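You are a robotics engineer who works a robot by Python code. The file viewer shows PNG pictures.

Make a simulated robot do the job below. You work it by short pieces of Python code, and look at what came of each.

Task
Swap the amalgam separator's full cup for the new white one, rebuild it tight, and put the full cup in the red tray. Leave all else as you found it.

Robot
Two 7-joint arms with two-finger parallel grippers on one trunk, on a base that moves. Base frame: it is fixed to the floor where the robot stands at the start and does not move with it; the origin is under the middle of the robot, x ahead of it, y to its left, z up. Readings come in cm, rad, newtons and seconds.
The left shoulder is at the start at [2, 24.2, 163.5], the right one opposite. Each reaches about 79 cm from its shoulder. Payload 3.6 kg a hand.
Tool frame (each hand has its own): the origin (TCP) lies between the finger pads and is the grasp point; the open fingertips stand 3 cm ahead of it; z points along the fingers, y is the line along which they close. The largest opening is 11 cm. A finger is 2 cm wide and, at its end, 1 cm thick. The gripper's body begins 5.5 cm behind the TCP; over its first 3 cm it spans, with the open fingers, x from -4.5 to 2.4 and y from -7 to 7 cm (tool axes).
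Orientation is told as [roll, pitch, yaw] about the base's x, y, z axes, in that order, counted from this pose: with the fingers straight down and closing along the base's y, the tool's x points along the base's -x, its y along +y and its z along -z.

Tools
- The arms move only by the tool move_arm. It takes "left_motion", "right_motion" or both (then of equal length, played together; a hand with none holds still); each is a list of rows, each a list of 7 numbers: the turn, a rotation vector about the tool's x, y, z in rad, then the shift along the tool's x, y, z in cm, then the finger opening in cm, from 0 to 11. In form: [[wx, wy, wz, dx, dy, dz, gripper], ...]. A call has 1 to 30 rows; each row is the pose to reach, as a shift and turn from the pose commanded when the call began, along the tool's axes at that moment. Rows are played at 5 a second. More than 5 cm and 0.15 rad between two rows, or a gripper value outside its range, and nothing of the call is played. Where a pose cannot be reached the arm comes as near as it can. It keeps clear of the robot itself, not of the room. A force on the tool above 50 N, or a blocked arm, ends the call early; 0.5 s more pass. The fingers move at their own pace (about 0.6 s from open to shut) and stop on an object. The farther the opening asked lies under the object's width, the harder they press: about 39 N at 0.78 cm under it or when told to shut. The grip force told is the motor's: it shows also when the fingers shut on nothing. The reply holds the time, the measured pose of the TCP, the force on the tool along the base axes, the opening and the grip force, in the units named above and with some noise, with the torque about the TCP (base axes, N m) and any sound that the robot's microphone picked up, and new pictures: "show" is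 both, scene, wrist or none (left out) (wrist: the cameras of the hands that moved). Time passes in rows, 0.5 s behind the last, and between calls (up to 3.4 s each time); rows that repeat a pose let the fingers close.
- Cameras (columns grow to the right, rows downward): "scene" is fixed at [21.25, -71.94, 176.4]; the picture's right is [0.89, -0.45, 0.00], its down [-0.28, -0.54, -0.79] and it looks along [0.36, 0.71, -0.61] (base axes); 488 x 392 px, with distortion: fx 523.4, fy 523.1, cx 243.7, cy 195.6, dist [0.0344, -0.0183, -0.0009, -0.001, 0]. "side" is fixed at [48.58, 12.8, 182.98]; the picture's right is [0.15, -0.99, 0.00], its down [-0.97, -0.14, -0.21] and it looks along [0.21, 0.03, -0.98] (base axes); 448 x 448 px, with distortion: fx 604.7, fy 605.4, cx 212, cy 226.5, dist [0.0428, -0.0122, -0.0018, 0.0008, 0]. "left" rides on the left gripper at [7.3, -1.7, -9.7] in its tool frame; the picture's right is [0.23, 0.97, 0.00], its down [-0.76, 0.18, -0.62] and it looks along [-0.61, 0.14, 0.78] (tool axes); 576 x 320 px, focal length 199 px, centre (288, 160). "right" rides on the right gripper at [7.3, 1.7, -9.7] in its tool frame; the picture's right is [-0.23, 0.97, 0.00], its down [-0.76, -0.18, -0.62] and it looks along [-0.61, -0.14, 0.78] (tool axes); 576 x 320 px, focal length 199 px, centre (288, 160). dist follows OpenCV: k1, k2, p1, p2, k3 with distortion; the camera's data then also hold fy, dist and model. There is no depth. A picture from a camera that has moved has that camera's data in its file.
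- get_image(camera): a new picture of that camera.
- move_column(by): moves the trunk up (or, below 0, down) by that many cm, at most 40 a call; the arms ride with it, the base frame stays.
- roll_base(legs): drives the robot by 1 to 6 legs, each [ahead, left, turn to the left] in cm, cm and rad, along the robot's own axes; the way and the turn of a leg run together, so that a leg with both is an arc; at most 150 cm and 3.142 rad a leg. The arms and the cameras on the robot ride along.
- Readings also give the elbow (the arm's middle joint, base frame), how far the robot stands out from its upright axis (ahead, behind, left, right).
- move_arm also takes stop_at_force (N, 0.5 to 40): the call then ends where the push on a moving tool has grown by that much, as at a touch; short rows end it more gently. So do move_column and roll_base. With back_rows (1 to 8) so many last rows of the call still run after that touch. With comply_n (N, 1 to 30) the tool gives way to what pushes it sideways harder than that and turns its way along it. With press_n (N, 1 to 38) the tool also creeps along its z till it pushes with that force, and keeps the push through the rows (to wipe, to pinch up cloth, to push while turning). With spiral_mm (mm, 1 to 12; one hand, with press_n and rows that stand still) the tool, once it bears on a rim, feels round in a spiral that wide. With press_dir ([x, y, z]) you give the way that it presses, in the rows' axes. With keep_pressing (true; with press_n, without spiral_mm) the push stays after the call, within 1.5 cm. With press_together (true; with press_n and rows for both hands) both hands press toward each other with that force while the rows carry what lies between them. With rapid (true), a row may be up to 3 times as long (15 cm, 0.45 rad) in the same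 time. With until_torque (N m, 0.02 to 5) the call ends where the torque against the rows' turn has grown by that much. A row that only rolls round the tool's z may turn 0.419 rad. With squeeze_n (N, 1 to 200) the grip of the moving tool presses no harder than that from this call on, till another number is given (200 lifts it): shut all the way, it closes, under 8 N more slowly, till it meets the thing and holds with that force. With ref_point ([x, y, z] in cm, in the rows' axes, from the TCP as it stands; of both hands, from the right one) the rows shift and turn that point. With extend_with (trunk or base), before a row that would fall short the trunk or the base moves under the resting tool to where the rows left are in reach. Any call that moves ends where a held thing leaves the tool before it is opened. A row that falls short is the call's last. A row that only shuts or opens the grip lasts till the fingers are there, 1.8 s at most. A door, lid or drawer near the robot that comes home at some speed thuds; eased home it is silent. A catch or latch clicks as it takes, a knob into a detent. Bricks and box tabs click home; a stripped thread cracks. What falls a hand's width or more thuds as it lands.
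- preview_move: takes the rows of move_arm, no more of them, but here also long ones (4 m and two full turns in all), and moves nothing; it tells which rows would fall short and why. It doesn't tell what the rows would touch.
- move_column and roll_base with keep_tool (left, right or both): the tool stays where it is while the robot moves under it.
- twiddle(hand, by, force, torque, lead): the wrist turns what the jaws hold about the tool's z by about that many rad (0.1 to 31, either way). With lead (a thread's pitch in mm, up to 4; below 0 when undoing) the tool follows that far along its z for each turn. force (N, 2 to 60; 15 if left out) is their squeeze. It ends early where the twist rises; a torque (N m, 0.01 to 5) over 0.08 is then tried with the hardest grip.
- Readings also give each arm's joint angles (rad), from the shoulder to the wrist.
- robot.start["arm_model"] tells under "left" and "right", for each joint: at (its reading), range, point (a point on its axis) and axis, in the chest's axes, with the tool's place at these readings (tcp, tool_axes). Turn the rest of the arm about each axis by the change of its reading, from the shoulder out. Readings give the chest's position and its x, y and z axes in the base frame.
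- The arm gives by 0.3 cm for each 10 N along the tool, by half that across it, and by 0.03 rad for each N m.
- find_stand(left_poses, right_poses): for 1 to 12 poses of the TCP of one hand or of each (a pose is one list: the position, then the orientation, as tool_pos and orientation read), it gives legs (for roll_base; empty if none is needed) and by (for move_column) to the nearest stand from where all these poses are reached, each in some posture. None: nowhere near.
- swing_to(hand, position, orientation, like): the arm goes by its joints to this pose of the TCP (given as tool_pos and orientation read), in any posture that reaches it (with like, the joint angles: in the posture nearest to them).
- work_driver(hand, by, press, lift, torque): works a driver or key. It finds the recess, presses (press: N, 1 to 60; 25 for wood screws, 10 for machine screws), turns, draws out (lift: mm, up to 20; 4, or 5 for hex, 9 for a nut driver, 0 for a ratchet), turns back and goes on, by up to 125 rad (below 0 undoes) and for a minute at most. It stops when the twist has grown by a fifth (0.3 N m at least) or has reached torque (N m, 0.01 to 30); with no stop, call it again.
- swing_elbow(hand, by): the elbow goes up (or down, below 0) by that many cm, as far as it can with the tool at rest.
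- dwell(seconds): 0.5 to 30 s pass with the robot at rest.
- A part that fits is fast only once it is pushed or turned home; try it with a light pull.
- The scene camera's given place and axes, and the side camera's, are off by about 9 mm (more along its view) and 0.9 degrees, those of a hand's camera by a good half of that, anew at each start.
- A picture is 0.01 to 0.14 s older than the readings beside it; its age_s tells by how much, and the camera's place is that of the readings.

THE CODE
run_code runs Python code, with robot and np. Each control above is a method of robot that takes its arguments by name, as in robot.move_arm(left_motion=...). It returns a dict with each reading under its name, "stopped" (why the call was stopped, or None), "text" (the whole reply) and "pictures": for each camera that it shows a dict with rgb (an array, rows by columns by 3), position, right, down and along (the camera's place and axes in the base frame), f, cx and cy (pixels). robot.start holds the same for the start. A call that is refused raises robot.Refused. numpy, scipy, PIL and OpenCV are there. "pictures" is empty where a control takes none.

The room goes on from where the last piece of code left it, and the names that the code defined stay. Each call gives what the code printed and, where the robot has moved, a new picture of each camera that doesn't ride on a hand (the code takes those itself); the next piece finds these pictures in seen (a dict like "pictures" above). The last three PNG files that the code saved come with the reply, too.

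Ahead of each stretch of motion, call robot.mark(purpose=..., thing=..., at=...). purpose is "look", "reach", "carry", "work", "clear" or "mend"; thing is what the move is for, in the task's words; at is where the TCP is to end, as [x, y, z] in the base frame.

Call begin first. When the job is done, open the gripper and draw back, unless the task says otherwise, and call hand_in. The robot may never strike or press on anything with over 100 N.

Request:
begin()

```text
The code runs in /workdir/runs/start0.
clock: 0.0
left_tool_pos: [39.5, 11.3, 114.17]
left_orientation: [0.0, 0.001, 0.0]
left_wrist_force: [0.3, 0.7, -0.1]
left_moment: [-0.03, -0.03, 0.0]
left_gripper_width: 11.01
left_grip_force: 0.1
left_joint angles: [0.236, -0.113, -0.281, 1.382, 0.627, -2.011, 0.963]
left_elbow: [11.92, 19.73, 134.01]
right_tool_pos: [36.11, -19.66, 112.74]
right_orientation: [0.0, 0.0, 0.0]
right_wrist_force: [0.9, 0.5, -0.3]
right_moment: [0.0, -0.04, 0.03]
right_gripper_width: 11.02
right_grip_force: 0.1
right_joint angles: [0.077, -0.054, -0.082, 1.56, 0.62, -2.012, 0.75]
right_elbow: [7.41, -22.36, 132.58]
trunk travel left (down, up): [-74.9, 1.5]
robot x, y, heading: [0.01, -0.25, 0.001]
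stands out: [45.5, 27.0, 30.1, 29.8]
chest position: [-0.02, 0.05, 163.61]
chest axes: [[1.0, 0.0, 0.0001], [0.0, 1.0, 0.0], [-0.0001, 0.0, 1.0]]
at 0 s; pictures: scene, side
```

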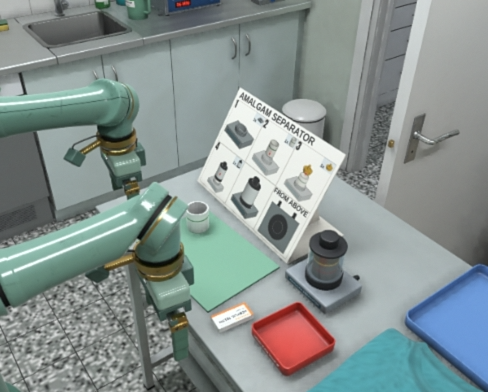

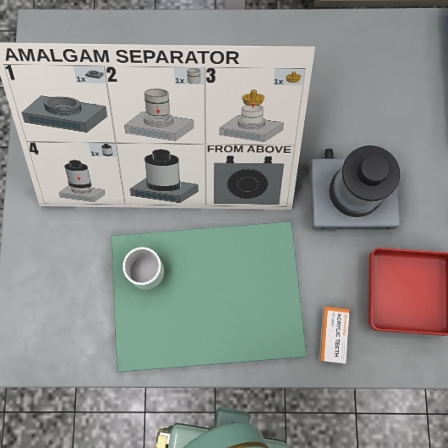

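```python
from PIL import Image
import cv2
print(robot.start.keys())
print(robot.start['arm_model'])
P=robot.start['pictures']
for k,v in P.items():
    print(k,{a:b for a,b in v.items() if a!='rgb'})
def crop(rgb,box,s,name):
    im=Image.fromarray(np.asarray(rgb).astype(np.uint8)).crop(box)
    im=im.resize((int(im.width*s),int(im.height*s)),Image.LANCZOS); im.save(name)
def stack(cam,n=8):
    ims=[robot.get_image(camera=cam) for i in range(n)]
    pics=[i['pictures'][cam] for i in ims]
    p=dict(pics[-1]); p['rgb']=np.mean([q['rgb'].astype(float) for q in pics],axis=0).round().astype(np.uint8)
    return p
side0=stack('side'); scene0=stack('scene')
crop(side0['rgb'],(0,40,320,215),4.5,'a.png')
crop(side0['rgb'],(290,125,420,250),8,'b.png')
crop(scene0['rgb'],(270,210,380,330),8,'c.png')
```

```text
dict_keys(['stopped', 'text', 'clock', 'left_tool_pos', 'left_orientation', 'left_wrist_force', 'left_moment', 'left_gripper_width', 'left_grip_force', 'left_joint angles', 'left_elbow', 'right_tool_pos', 'right_orientation', 'right_wrist_force', 'right_moment', 'right_gripper_width', 'right_grip_force', 'right_joint angles', 'right_elbow', 'trunk travel left (down, up)', 'robot x, y, heading', 'stands out', 'chest position', 'chest axes', 'pictures', 'arm_model'])
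{'left': {'at': [0.23492, -0.11362, -0.28082, 1.38178, 0.62605, -2.01044, 0.96395], 'range': [[-1.15192, 2.96706], [-0.40143, 2.56563], [-2.56563, 2.56563], [0.03491, 2.51327], [-2.86234, 2.86234], [-2.86234, 2.86234], [-3.00197, 3.00197]], 'point': [[1.95, 17.37, 0.03], [1.95, 24.18, 0.02], [4.12, 23.12, -9.02], [11.88, 19.84, -29.38], [20.83, 16.98, -31.65], [39.52, 11.26, -30.31], [39.51, 11.26, -35.81]], 'axis': [[0.0, -1.0, 0.0], [0.9724, 0.0, 0.2331], [-0.2316, 0.1133, 0.9662], [-0.2949, -0.9546, 0.0413], [-0.954, 0.2917, -0.0685], [-0.7112, -0.4937, 0.5005], [0.0005, 0.0, 1.0]], 'slides': [False, False, False, False, False, False, False], 'tcp': [39.51, 11.26, -49.31], 'tool_axes': [[-1.0, 0.0002, 0.0005], [0.0002, 1.0, 0.0], [-0.0005, 0.0, -1.0]]}, 'right': {'at': [0.07662, -0.05498, -0.08151, 1.55963, 0.61977, -2.01202, 0.75032], 'range': [[-1.15192, 2.96706], [-0.40143, 2.56563], [-2.56563, 2.56563], [0.03491, 2.51327], [-2.86234, 2.86234], [-2.86234, 2.86234], [-3.00197, 3.00197]], 'point': [[1.95, -17.36, 0.03], [1.95, -24.17, 0.03], [2.67, -23.65, -9.29], [7.24, -22.22, -30.8], [16.6, -21.31, -33.06], [36.07, -19.7, -31.69], [36.07, -19.7, -37.19]], 'axis': [[0.0, -1.0, 0.0], [-0.997, 0.0, -0.0768], [0.0767, 0.0548, -0.9955], [0.0854, -0.9952, -0.0482], [0.9942, 0.0819, 0.0699], [0.5905, -0.6334, -0.5002], [-0.0001, 0.0, -1.0]], 'slides': [False, False, False, False, False, False, False], 'tcp': [36.07, -19.7, -50.69], 'tool_axes': [[-1.0, -0.0001, 0.0001], [-0.0001, 1.0, 0.0], [-0.0001, 0.0, -1.0]]}}
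scene {'position': array([ 21.25, -71.94, 176.4 ]), 'right': array([ 0.8906, -0.4548,  0.    ]), 'down': array([-0.2768, -0.542 , -0.7935]), 'along': array([ 0.3609,  0.7067, -0.6085]), 'f': 523.4, 'cx': 243.7, 'cy': 195.6, 'fy': 523.1, 'dist': array([ 0.0344, -0.0183, -0.0009, -0.001 ,  0.    ]), 'model': 'radial', 'age_s': 0.104}
right {'position': array([ 28.94, -17.99, 122.35]), 'right': array([2.265e-01, 9.741e-01, 3.000e-04]), 'down': array([ 0.7609, -0.1771,  0.6243]), 'along': array([ 0.6081, -0.1411, -0.7812]), 'f': 198.7, 'cx': 288.0, 'cy': 160.0, 'age_s': 0.04}
left {'position': array([ 32.23,   9.44, 123.95]), 'right': array([-2.269e-01,  9.739e-01, -5.000e-04]), 'down': array([0.7626, 0.178 , 0.6219]), 'along': array([ 0.6058,  0.1408, -0.7831]), 'f': 198.7, 'cx': 288.0, 'cy': 160.0, 'age_s': 0.053}
side {'position': array([ 48.58,  12.8 , 182.98]), 'right': array([ 0.1462, -0.9893,  0.    ]), 'down': array([-0.9669, -0.1429, -0.2116]), 'along': array([ 0.2093,  0.0309, -0.9774]), 'f': 604.7, 'cx': 212.0, 'cy': 226.5, 'fy': 605.4, 'dist': array([ 0.0428, -0.0122, -0.0018,  0.0008,  0.    ]), 'model': 'radial', 'age_s': 0.057}
at 0 s; pictures: a.png, b.png, c.png
```

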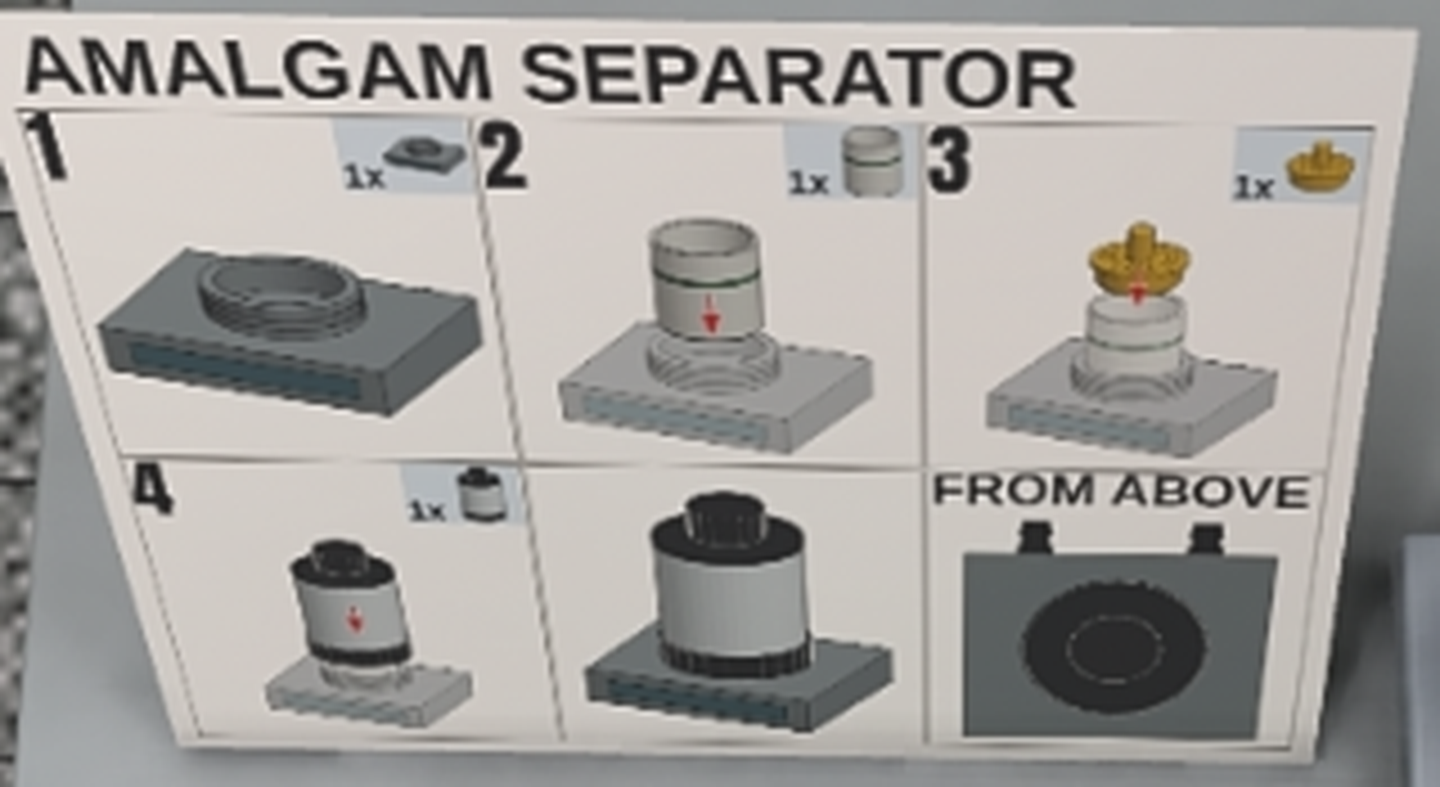

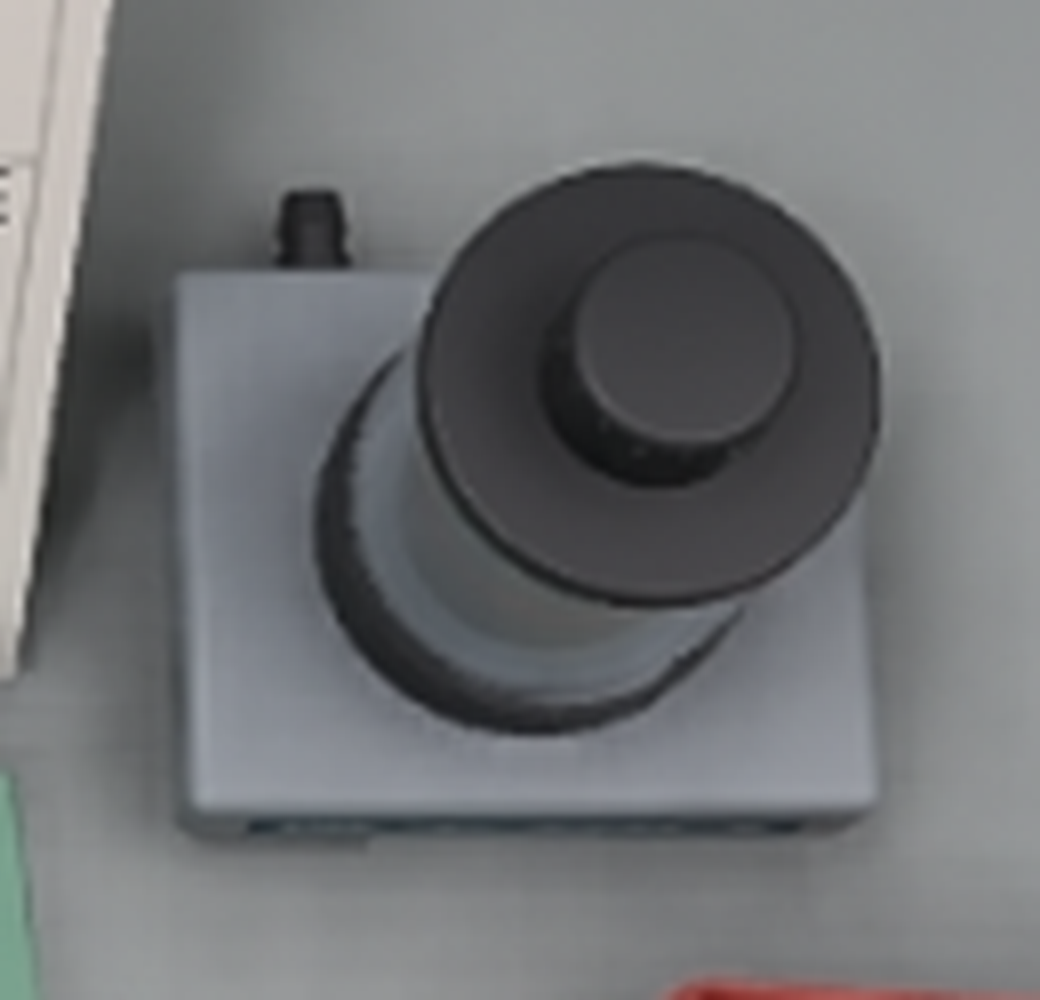

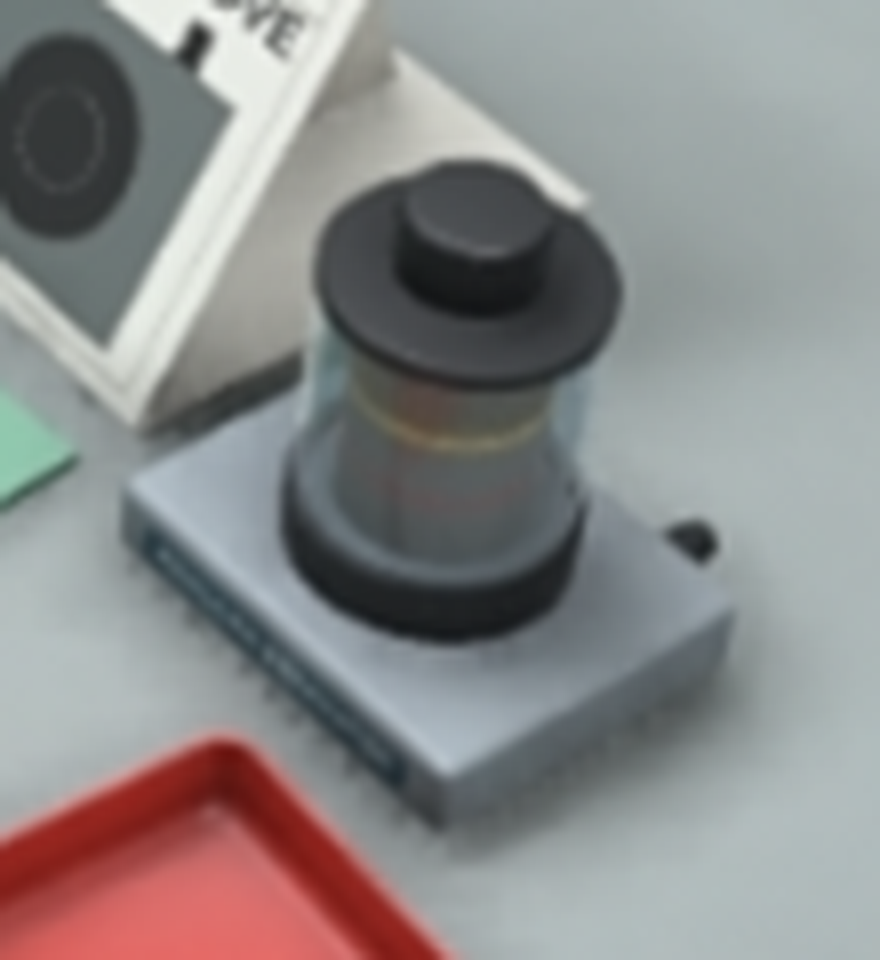

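```python
L0=stack('left',4); R0=stack('right',4)
crop(scene0['rgb'],(150,70,400,392),4.5,'a.png')
crop(L0['rgb'],(0,0,576,320),2.5,'b.png')
crop(R0['rgb'],(0,0,576,320),2.5,'c.png')
```

```text
at 0 s; pictures: a.png, b.png, c.png
```

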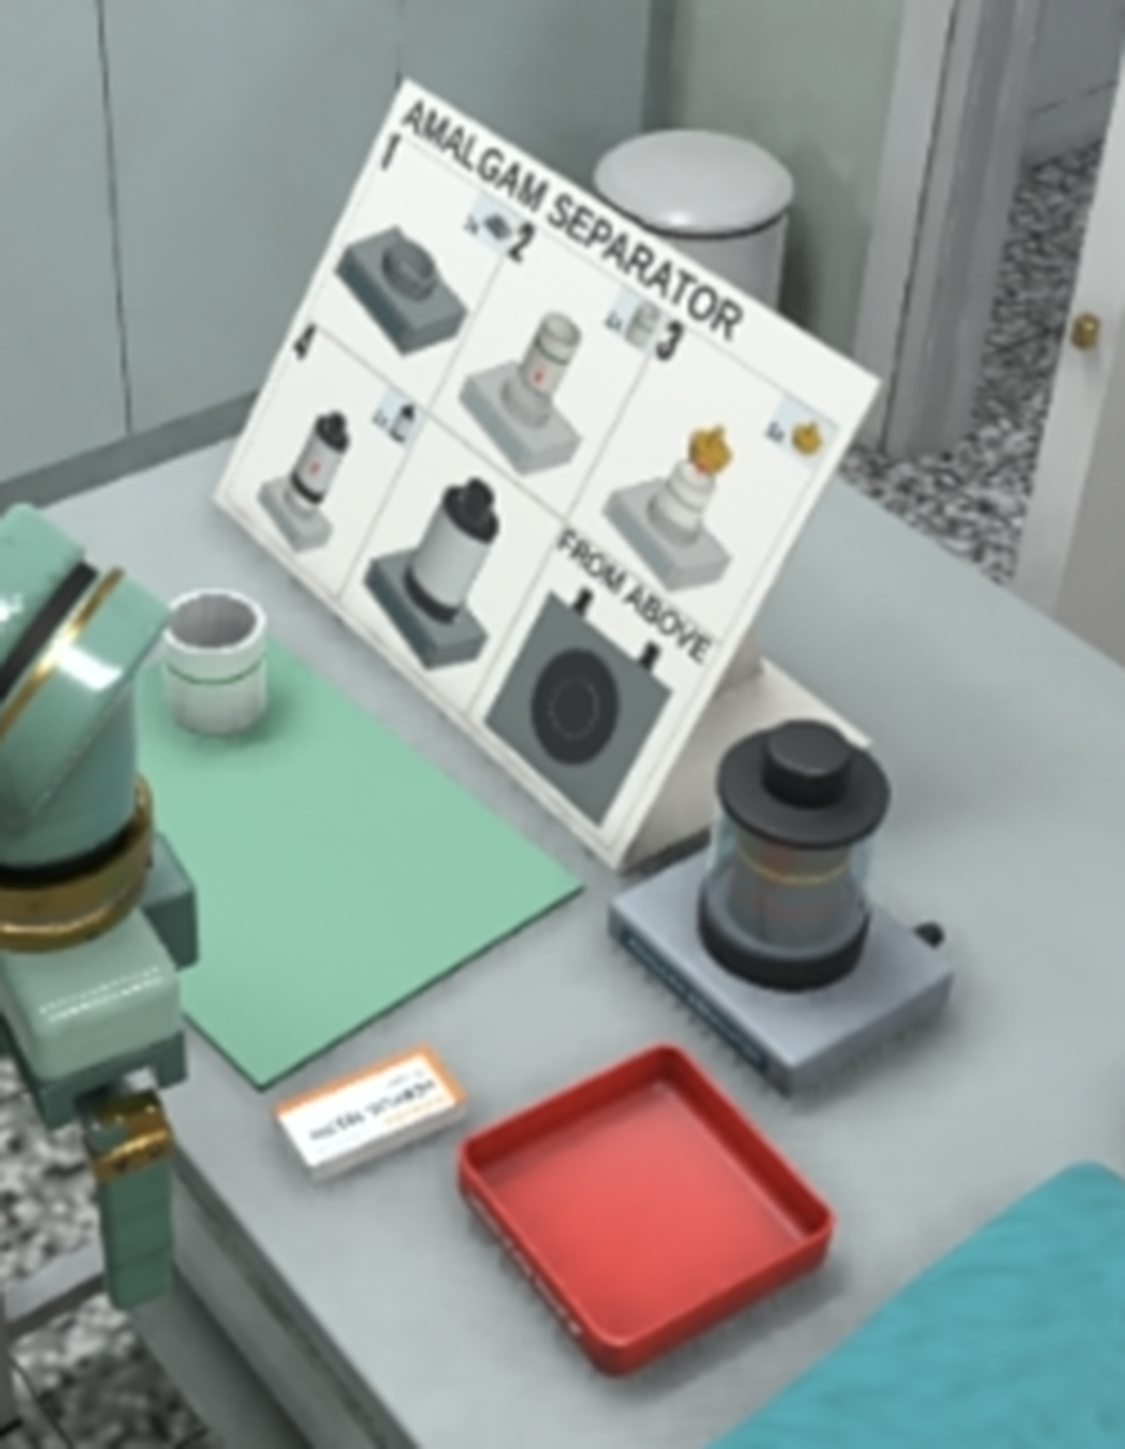

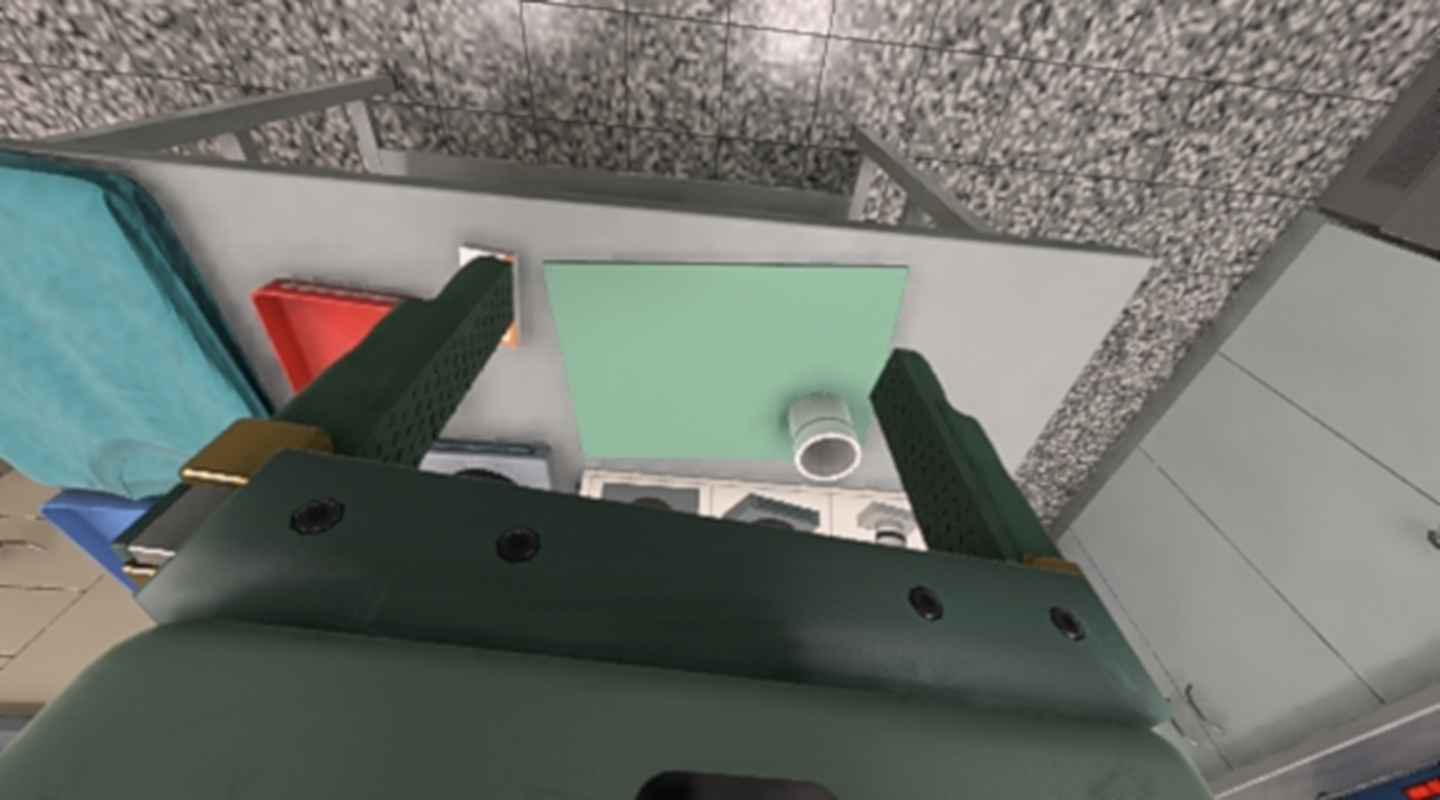

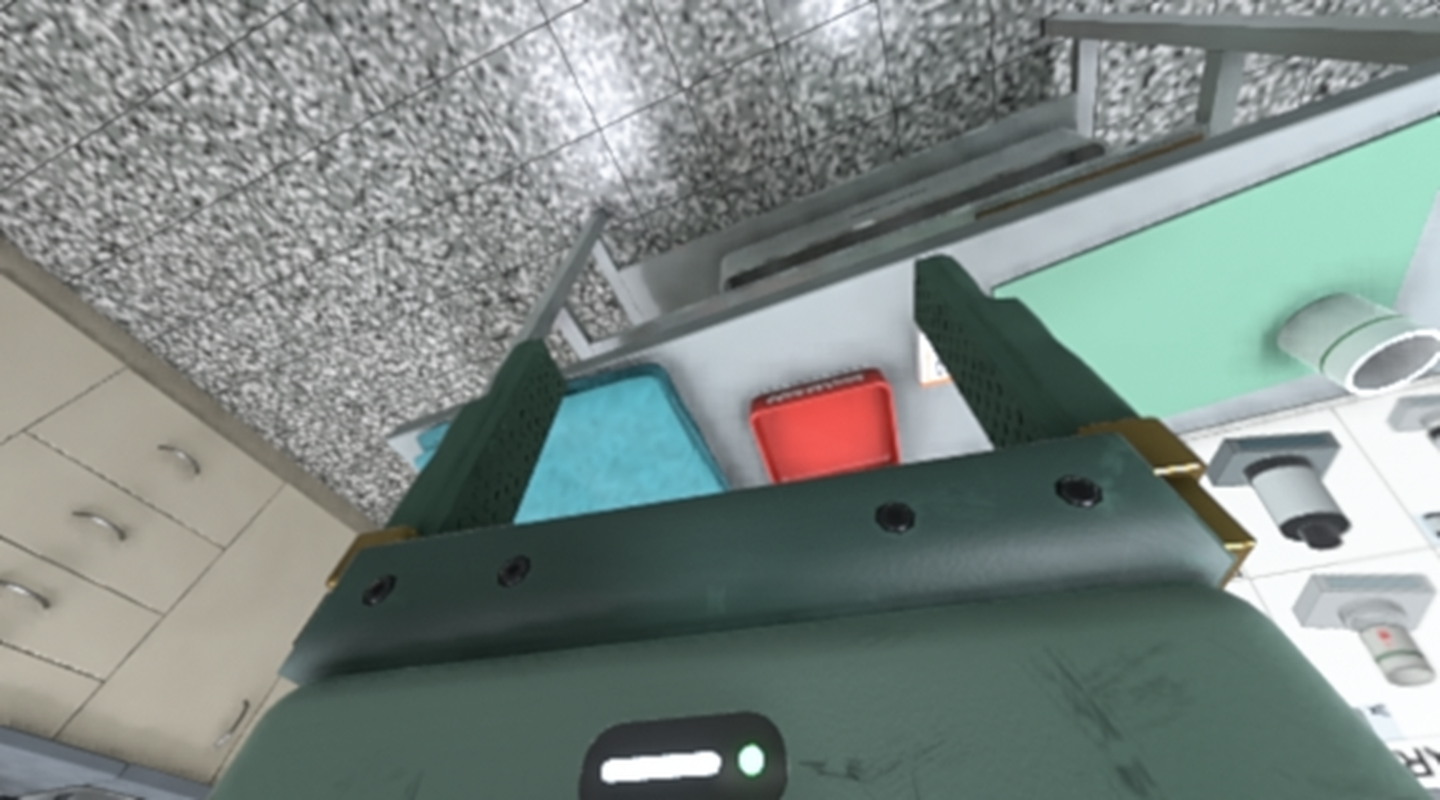

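```python
from scipy.spatial.transform import Rotation as Rot
from scipy.optimize import least_squares
from PIL import ImageDraw
def camR(p):
    M=np.array([p['right'],p['down'],p['along']],float)
    U,S,Vt=np.linalg.svd(M); return U@Vt
def K(p): return np.array([[p['f'],0,p['cx']],[0,p.get('fy',p['f']),p['cy']],[0,0,1.]])
def D(p): return np.array(p.get('dist',np.zeros(5)),float)
def proj(p,X):
    X=np.atleast_2d(np.array(X,float)); Xc=(X-p['position'])@camR(p).T
    uv,_=cv2.projectPoints(Xc,np.zeros(3),np.zeros(3),K(p),D(p)); return uv.reshape(-1,2)
def ray(p,uv):
    n=cv2.undistortPoints(np.array(uv,float).reshape(-1,1,2),K(p),D(p)).reshape(2)
    d=camR(p).T@np.array([n[0],n[1],1]); return d/np.linalg.norm(d)
def onz(p,uv,z):
    d=ray(p,uv); return p['position']+d*(z-p['position'][2])/d[2]
def tri(obs):
    A=np.zeros((3,3));b=np.zeros(3)
    for p,uv in obs:
        d=ray(p,uv);M=np.eye(3)-np.outer(d,d);A+=M;b+=M@p['position']
    X=np.linalg.solve(A,b)
    return X,[np.round(proj(p,X)[0]-uv,1) for p,uv in obs]
def tiles(items,name,r=10,s=14,cols=5):
    # items: (pic,(u,v),label); pixel coords with pixel edges at integers
    W=2*r*s
    out=Image.new('RGB',(W*min(cols,len(items)),W*((len(items)+cols-1)//cols)))
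    for i,(p,uv,lab) in enumerate(items):
        x0=int(round(uv[0]))-r;y0=int(round(uv[1]))-r
        im=Image.fromarray(p['rgb']).crop((x0,y0,x0+2*r,y0+2*r)).resize((W,W),Image.BICUBIC)
        d=ImageDraw.Draw(im);cx=(uv[0]-x0)*s;cy=(uv[1]-y0)*s
        d.line([cx-12,cy,cx-3,cy],fill='magenta');d.line([cx+3,cy,cx+12,cy],fill='magenta');d.line([cx,cy-12,cx,cy-3],fill='magenta');d.line([cx,cy+3,cx,cy+12],fill='magenta')
        d.text((3,3),lab,fill='yellow'); d.rectangle([0,0,W-1,W-1],outline='black')
        out.paste(im,((i%cols)*W,(i//cols)*W))
    out.save(name)
sc=lambda x,y:(150+x/4.5,70+y/4.5)
h=lambda x,y:(x/2.5,y/2.5)
sb=lambda x,y:(290+x/8,125+y/8)
sc8=lambda x,y:(270+x/8,210+y/8)
sa=lambda x,y:(x/4.5,40+y/4.5)
cams={'scene':scene0,'side':side0,'L0':L0,'R0':R0}
F={
'matNR':{'scene':sc(262,1086),'side':(305.5,356.8),'L0':h(544,264),'R0':h(992,288)},
'matFR':{'scene':sc(583,886),'side':(292.3,222.6),'L0':h(584,457)},
'matNL':{'side':(117.7,371.2),'L0':h(908,267)},
'matFL':{'side':(111.5,235.8),'L0':h(866,459)},
'cardTR':{'scene':sc(881,381),'side':sa(1417,31)},
'cardBR':{'scene':sc(620,868),'side':sa(1314,763),'L0':h(583,471)},
'cardBL':{'scene':sc(213,498),'side':sa(178,744)},
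'baseNL':{'scene':sc8(124,484),'side':sb(192,810),'L0':h(549,458)},
'baseNR':{'scene':sc8(449,778),'side':sb(879,803)},
'knob':{'scene':sc8(479,207),'side':sb(686,338)},
'cup':{'scene':sc(214,620),'side':(142.5,267.3),'L0':h(827,455),'R0':h(1395,361)},
'boxFL':{'scene':sc(429,1046),'side':(324,306.5),'L0':h(517,346)},
'boxNR':{'scene':sc(313,1166),'side':(347,364),'L0':h(460,248)},
'boxFR':{'scene':sc(467,1098),'side':(350.5,308.5),'R0':h(921,386)},
}
for k,o in F.items():
    X,e=tri([(cams[c],np.array(uv)) for c,uv in o.items()]); print(k,X.round(2),e)
its=[(cams[c],uv,k+' '+c) for k,o in F.items() for c,uv in o.items()]
tiles(its[:20],'a.png');tiles(its[20:],'b.png')
crop(side0['rgb'],(110,235,180,305),12,'c.png')
```

```text
matNR [50.3  -1.03 86.56] [array([ 6.4, -2.9]), array([-3.8,  3.1]), array([-2.8, -3.8]), array([ 1.2, -2.1])]
matFR [70.76  3.57 86.96] [array([ 4.8, -3.2]), array([-4. ,  5.1]), array([-1.3, -2.2])]
matNL [44.37 26.9  87.74] [array([-1. ,  0.6]), array([-0.9,  0.4])]
matFL [64.9  32.06 87.41] [array([-3. ,  1.2]), array([-2. ,  0.3])]
cardTR [ 87.68   5.82 112.28] [array([ 3.6, -1.9]), array([-3.3,  6.9])]
cardBR [72.99  3.74 87.  ] [array([ 4.1, -2.8]), array([-3.1,  4.6]), array([-0.8, -1.7])]
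cardBL [67.15 44.67 86.63] [array([ 4.9, -1. ]), array([-4. ,  8.1])]
baseNL [70.31  0.37 88.56] [array([ 4.5, -2.4]), array([-4.8,  4.9]), array([-1.7, -1.5])]
baseNR [ 72.29 -13.35  88.59] [array([ 4.6, -1.6]), array([-3.1,  5.9])]
knob [ 76.84  -5.76 101.36] [array([ 4.2, -1.7]), array([-3.3,  6.3])]
cup [59.3  25.16 93.1 ] [array([ 5.7, -0.6]), array([-1.8,  5.3]), array([-0.1, -2.2]), array([ 5.9, -0.2])]
boxFL [58.2  -2.89 87.16] [array([ 5.1, -2.7]), array([-4.2,  4.1]), array([-1.8, -2.8])]
boxNR [50.07 -7.08 87.21] [array([ 5.9, -2.4]), array([-5.6,  3.5]), array([-3.3, -4.2])]
boxFR [58.09 -7.08 87.73] [array([ 5.2, -2.6]), array([-3.3,  6.6]), array([-1.3, -0.7])]
at 0 s; pictures: a.png, b.png, c.png
```

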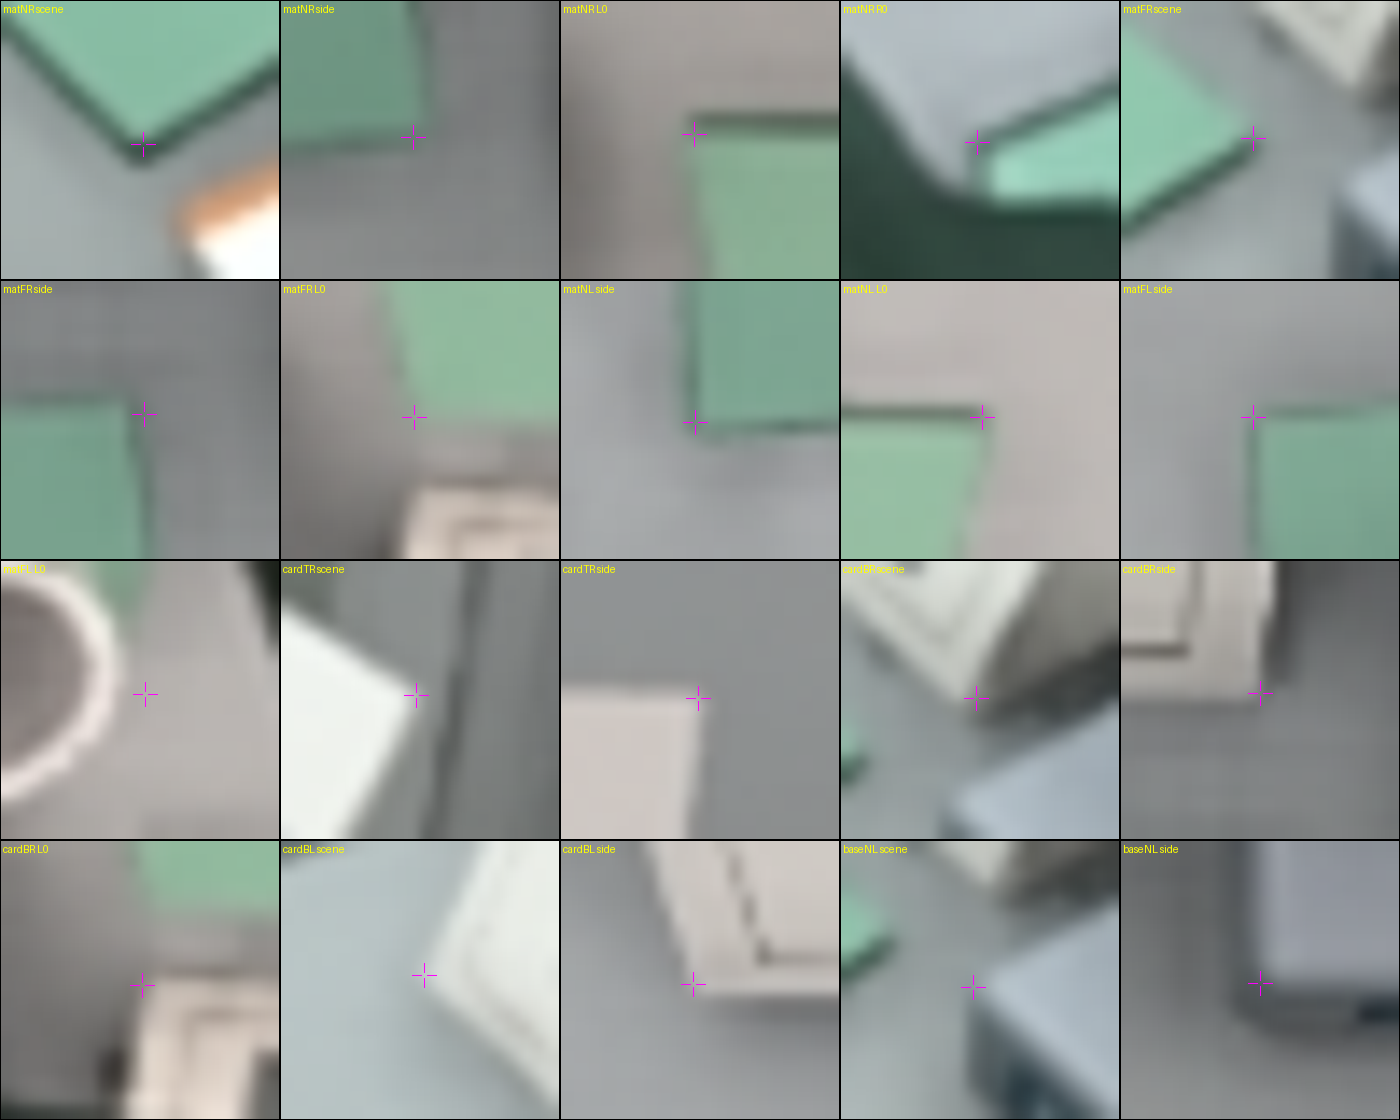

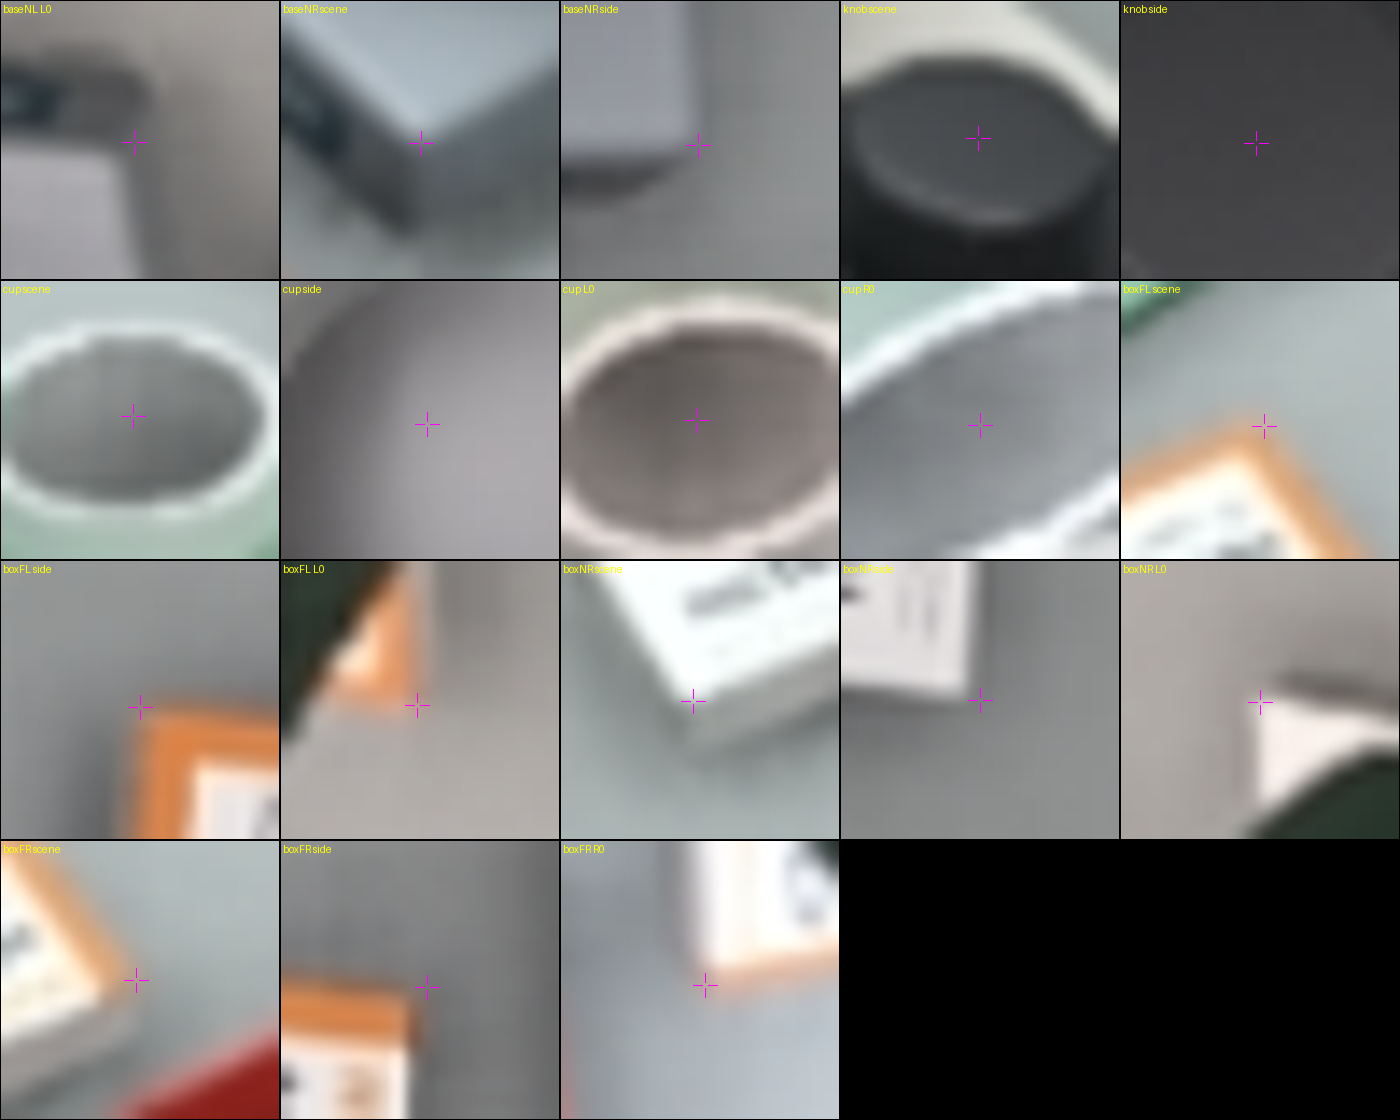

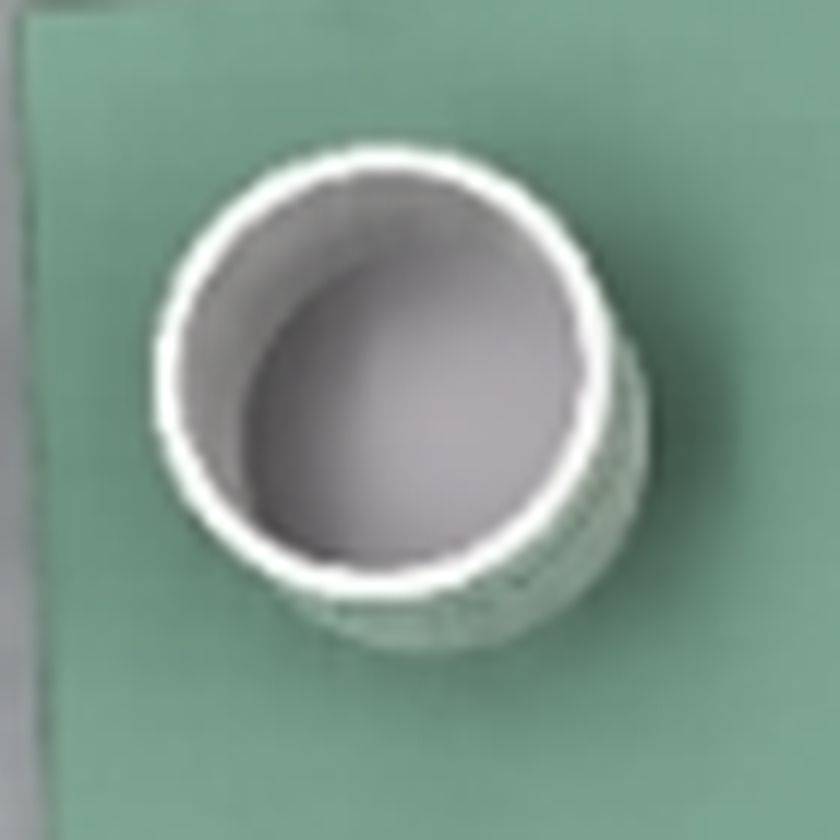

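```python
def adj(k,c,du,dv): F[k][c]=(F[k][c][0]+du,F[k][c][1]+dv)
adj('matNR','side',1.2,0);adj('matNR','R0',0.7,0.7);adj('matNR','scene',0,-0.3);adj('matFR','side',-1,-1);adj('matFR','L0',0.4,0.2);adj('matNL','side',0.2,0.5);adj('matNL','L0',0.6,0.2)
del F['matFL']['L0']
adj('cardTR','side',0.4,-0.4);adj('cardBR','scene',0,1);adj('cardBR','side',0.3,0.6);adj('cardBR','L0',0.4,-0.6);adj('cardBL','side',0,0.8);adj('baseNL','scene',0.3,0);adj('baseNL','side',0,0.3);adj('baseNL','L0',-1.4,0.8)
adj('baseNR','side',0,0.4);adj('baseNR','scene',0,0.3)
F['cup']['side']=(110+384/12,235+371/12);adj('cup','scene',0,0.4);adj('cup','L0',0.3,0.7)
adj('boxFL','scene',-0.6,-0.4);adj('boxFL','side',0,-0.3);adj('boxFL','L0',0.3,1);adj('boxNR','side',-1,0);adj('boxNR','L0',-0.5,-0.5);adj('boxFR','side',-0.7,0.4);adj('boxFR','R0',0,0.8)
# picture registry: name -> (pic, camera id)
REG={'scene':(scene0,'scene'),'side':(side0,'side'),'L0':(L0,'left'),'R0':(R0,'right')}
CID=['scene','side','left','right']
def corr(p,d):
    q=dict(p);R=camR(p);q['position']=np.array(p['position'])+R.T@d[3:]
    R2=Rot.from_rotvec(d[:3]).as_matrix().T@R
    q['right'],q['down'],q['along']=R2;return q
LEVEL=[['matNR','matFR','matNL','matFL'],['cardBR','cardBL'],['baseNL','baseNR'],['boxFL','boxNR','boxFR']]
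KNOWN={}
def BA(verbose=True):
    names=list(F)
    X0=[]
    for k in names:
        o=[(REG[c][0],np.array(uv)) for c,uv in F[k].items()]
        X0.append(np.array(KNOWN[k][0],float) if k in KNOWN else tri(o)[0] if len(o)>1 else onz(o[0][0],o[0][1],87))
    def res(x):
        dd={c:x[6*i:6*i+6] for i,c in enumerate(CID)};X=dict(zip(names,x[24:].reshape(-1,3)))
        r=[]
        for c in REG:
            ks=[k for k in names if c in F[k]]
            if ks: r+=list(((proj(corr(REG[c][0],dd[REG[c][1]]),[X[k] for k in ks])-np.array([F[k][c] for k in ks]))/0.5).ravel())
        for c in CID:
            s=1 if c in('scene','side') else 0.55
            r+=list(dd[c]/(s*np.array([.009,.009,.009,.45,.45,.7])))
        for g in LEVEL:
            for k in g[1:]: r.append((X[k][2]-X[g[0]][2])/0.03)
        for k,(v,s) in KNOWN.items(): r+=list((X[k]-v)/s)
        return np.array(r)
    s=least_squares(res,np.r_[np.zeros(24),np.ravel(X0)],loss='soft_l1',f_scale=2)
    cov=np.linalg.inv(s.jac.T@s.jac);sd=np.sqrt(np.diag(cov))
    dd={c:s.x[6*i:6*i+6] for i,c in enumerate(CID)};X=dict(zip(names,s.x[24:].reshape(-1,3)))
    if verbose:
        print('cost',s.cost,len(s.fun)-len(s.x),'max',np.abs(s.fun).max())
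        for c in CID: print(c,dd[c].round(3))
        for i,k in enumerate(names): print(k,X[k].round(2),sd[24+3*i:27+3*i].round(2))
    return dd,X
DD,XX=BA()
def C(p,c): return corr(p,DD[c])
S=C(side0,'side');SC=C(scene0,'scene')
zk=XX['knob'][2]
print('knob dia',np.linalg.norm(onz(S,sb(574,338),zk)-onz(S,sb(798,338),zk)))
X,e=tri([(S,np.array(sb(650,381))),(SC,np.array(sc8(468,276)))]);print('lid',X,e,np.linalg.norm(onz(S,sb(422,381),X[2])-onz(S,sb(882,381),X[2])))
zc=XX['cup'][2]
print('cup dia',np.linalg.norm(onz(S,(110+156/12,266),zc)-onz(S,(110+612/12,266),zc)))
zb=XX['baseNL'][2]
print('base FL',onz(S,sb(175,273),zb))
print('tray',[onz(S,uv,XX['matNR'][2]+2.5).round(1) for uv in [(370,249),(369,331),(447,252),(447,336)]])
print('tray sc',[onz(SC,sc(*uv),XX['matNR'][2]+2.5).round(1) for uv in [(668,1040),(452,1152),(618,1355),(840,1220)]])
print('table edge',[onz(S,uv,XX['matNR'][2]-.2).round(1) for uv in [(0,386),(447,388)]])
crop(scene0['rgb'],(140,270,220,370),10,'a.png')
crop(side0['rgb'],(140,395,310,448),8,'b.png')
print(proj(SC,[[36.11,-19.66-5.5,109.74],[36.11,-19.66+5.5,109.74],[35.11,-19.66-6.5,109.74],[37.11,-19.66-6.5,109.74]]))
```

```text
cost 12.905538250745236 39 max 1.9846017346617026
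scene [ 0.004  0.018 -0.005  0.094  0.011  0.693]
side [ 0.007 -0.008  0.002 -0.267 -0.049 -0.222]
left [ 0.003  0.003 -0.005  0.025  0.009  0.14 ]
right [ 0.001 -0.001  0.006 -0.177 -0.001 -0.191]
matNR [51.45 -0.7  85.6 ] [0.31 0.25 0.46]
matFR [72.71  4.14 85.6 ] [0.44 0.29 0.46]
matNL [44.83 28.22 85.6 ] [0.31 0.37 0.46]
matFL [66.1  33.18 85.6 ] [0.43 0.42 0.46]
cardTR [ 89.7    6.25 111.62] [0.5  0.3  0.37]
cardBR [74.83  4.17 85.4 ] [0.46 0.29 0.5 ]
cardBL [69.34 46.01 85.4 ] [0.47 0.52 0.5 ]
baseNL [71.99  0.59 87.62] [0.42 0.27 0.46]
baseNR [ 74.06 -12.97  87.62] [0.43 0.28 0.46]
knob [ 78.61  -5.38 100.61] [0.43 0.27 0.39]
cup [61.04 26.45 91.7 ] [0.37 0.35 0.43]
boxFL [59.59 -2.52 86.37] [0.35 0.25 0.45]
boxNR [51.22 -6.82 86.37] [0.31 0.25 0.45]
boxFR [59.75 -6.55 86.38] [0.36 0.25 0.45]
knob dia 3.9446568417127565
lid [78.62238605 -5.37176874 98.08227798] [array([ 0., -0.]), array([-0.,  0.])] 8.337291687633531
cup dia 5.812571266027192
base FL [83.25984443  2.23617669 87.62333313]
tray [array([69.5, -8.5, 88.1]), array([56.6, -9.5, 88.1]), array([ 70.7, -20.5,  88.1]), array([ 57.6, -21.3,  88.1])]
tray sc [array([69.4, -9. , 88.1]), array([ 56.8, -10.2,  88.1]), array([ 58. , -22.9,  88.1]), array([ 70.6, -21.5,  88.1])]
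table edge [array([40.1, 46. , 85.4]), array([ 50. , -22.7,  85.4])]
[[178.69037054 354.87182281]
 [153.32898406 304.02730833]
 [174.88098677 362.69065172]
 [187.54582086 357.35104856]]
at 0 s; pictures: a.png, b.png
```

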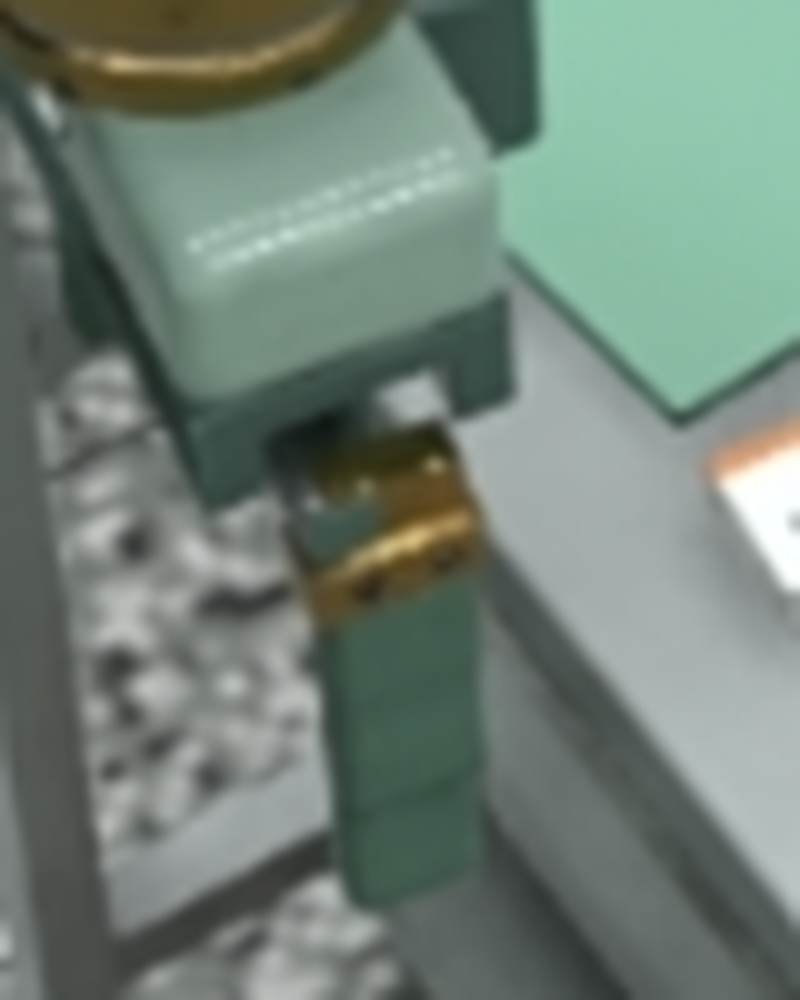

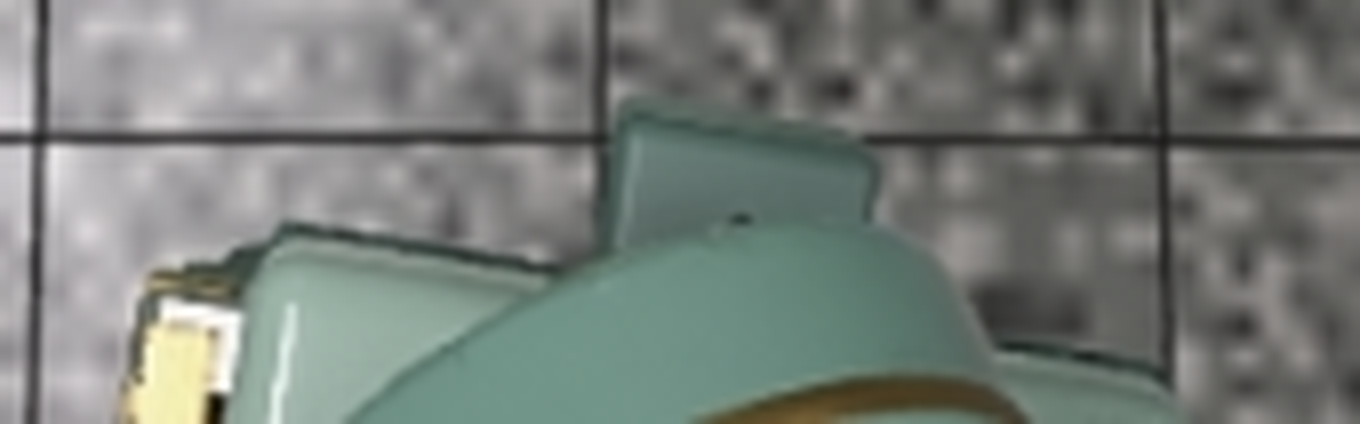

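```python
LP=[[78.6,-5.4,101.2,0,0,0],[78.6,-5.4,116,0,0,0],[78.6,-5.4,92,0,0,0],[61,26.5,91,0,0,0],[58,8,99,0,0,0],[64,15,89,0,0,0]]
RP=[[78.6,-5.4,92,0,0,0],[78.6,-5.4,103,0,0,0],[63.7,-15.8,90,0,0,0]]
r=robot.find_stand(left_poses=LP,right_poses=RP);print(r)
r=robot.find_stand(left_poses=LP);print(r)
r=robot.find_stand(right_poses=RP);print(r)
LP2=[[p[0]+(4 if p[0]>70 else 0)]+p[1:] for p in LP];RP2=[[p[0]+(4 if p[0]>70 else 0)]+p[1:] for p in RP]
r=robot.find_stand(left_poses=LP2,right_poses=RP2);print(r)
Lc=C(L0,'left');Rc=C(R0,'right')
print('leg feet',onz(Lc,h(388,85),0),onz(Lc,h(860,130),0),onz(Rc,h(600,212),0),onz(Rc,h(1045,25),0))
print('shelf',tri([(Lc,np.array(h(365,100))),(Rc,np.array(h(596,240)))]),tri([(Lc,np.array(h(385,150))),(Rc,np.array(h(620,270)))]),tri([(Lc,np.array(h(850,192))),(Rc,np.array(h(1075,98)))]))
```

```text
{'stopped': None, 'text': 'legs: [[30.0, -15.0, 0.0], [0.0, 0.0, 0.262]]\nby: -50.0', 'legs': [[30.0, -15.0, 0.0], [0.0, 0.0, 0.262]], 'by': -50.0, 'pictures': {}}
{'stopped': None, 'text': 'legs: [[22.5, -15.0, 0.0], [0.0, 0.0, -0.262]]\nby: -40.0', 'legs': [[22.5, -15.0, 0.0], [0.0, 0.0, -0.262]], 'by': -40.0, 'pictures': {}}
{'stopped': None, 'text': 'legs: [[30.0, 0.0, 0.0]]\nby: -40.0', 'legs': [[30.0, 0.0, 0.0]], 'by': -40.0, 'pictures': {}}
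{'stopped': None, 'text': 'legs: [[37.5, -22.5, 0.0], [0.0, 0.0, 0.524]]\nby: -40.0', 'legs': [[37.5, -22.5, 0.0], [0.0, 0.0, 0.524]], 'by': -40.0, 'pictures': {}}
leg feet [ 61.22312246 -56.04470799   0.        ] [45.82173361 44.56716156  0.        ] [ 60.47890086 -55.14053696   0.        ] [4.69139724e+01 4.38504443e+01 1.42108547e-14]
shelf (array([ 62.55695838, -54.63205621,  11.98397537]), [array([-0.2,  0.9]), array([-0.1, -0.8])]) (array([ 70.41993334, -51.60075377,  13.2189137 ]), [array([-0.1,  0.3]), array([-0. , -0.3])]) (array([55.77921034, 41.81907332, 18.17795938]), [array([-1. ,  1.9]), array([ 0.7, -2.5])])
at 0 s; pictures: scene, side
```

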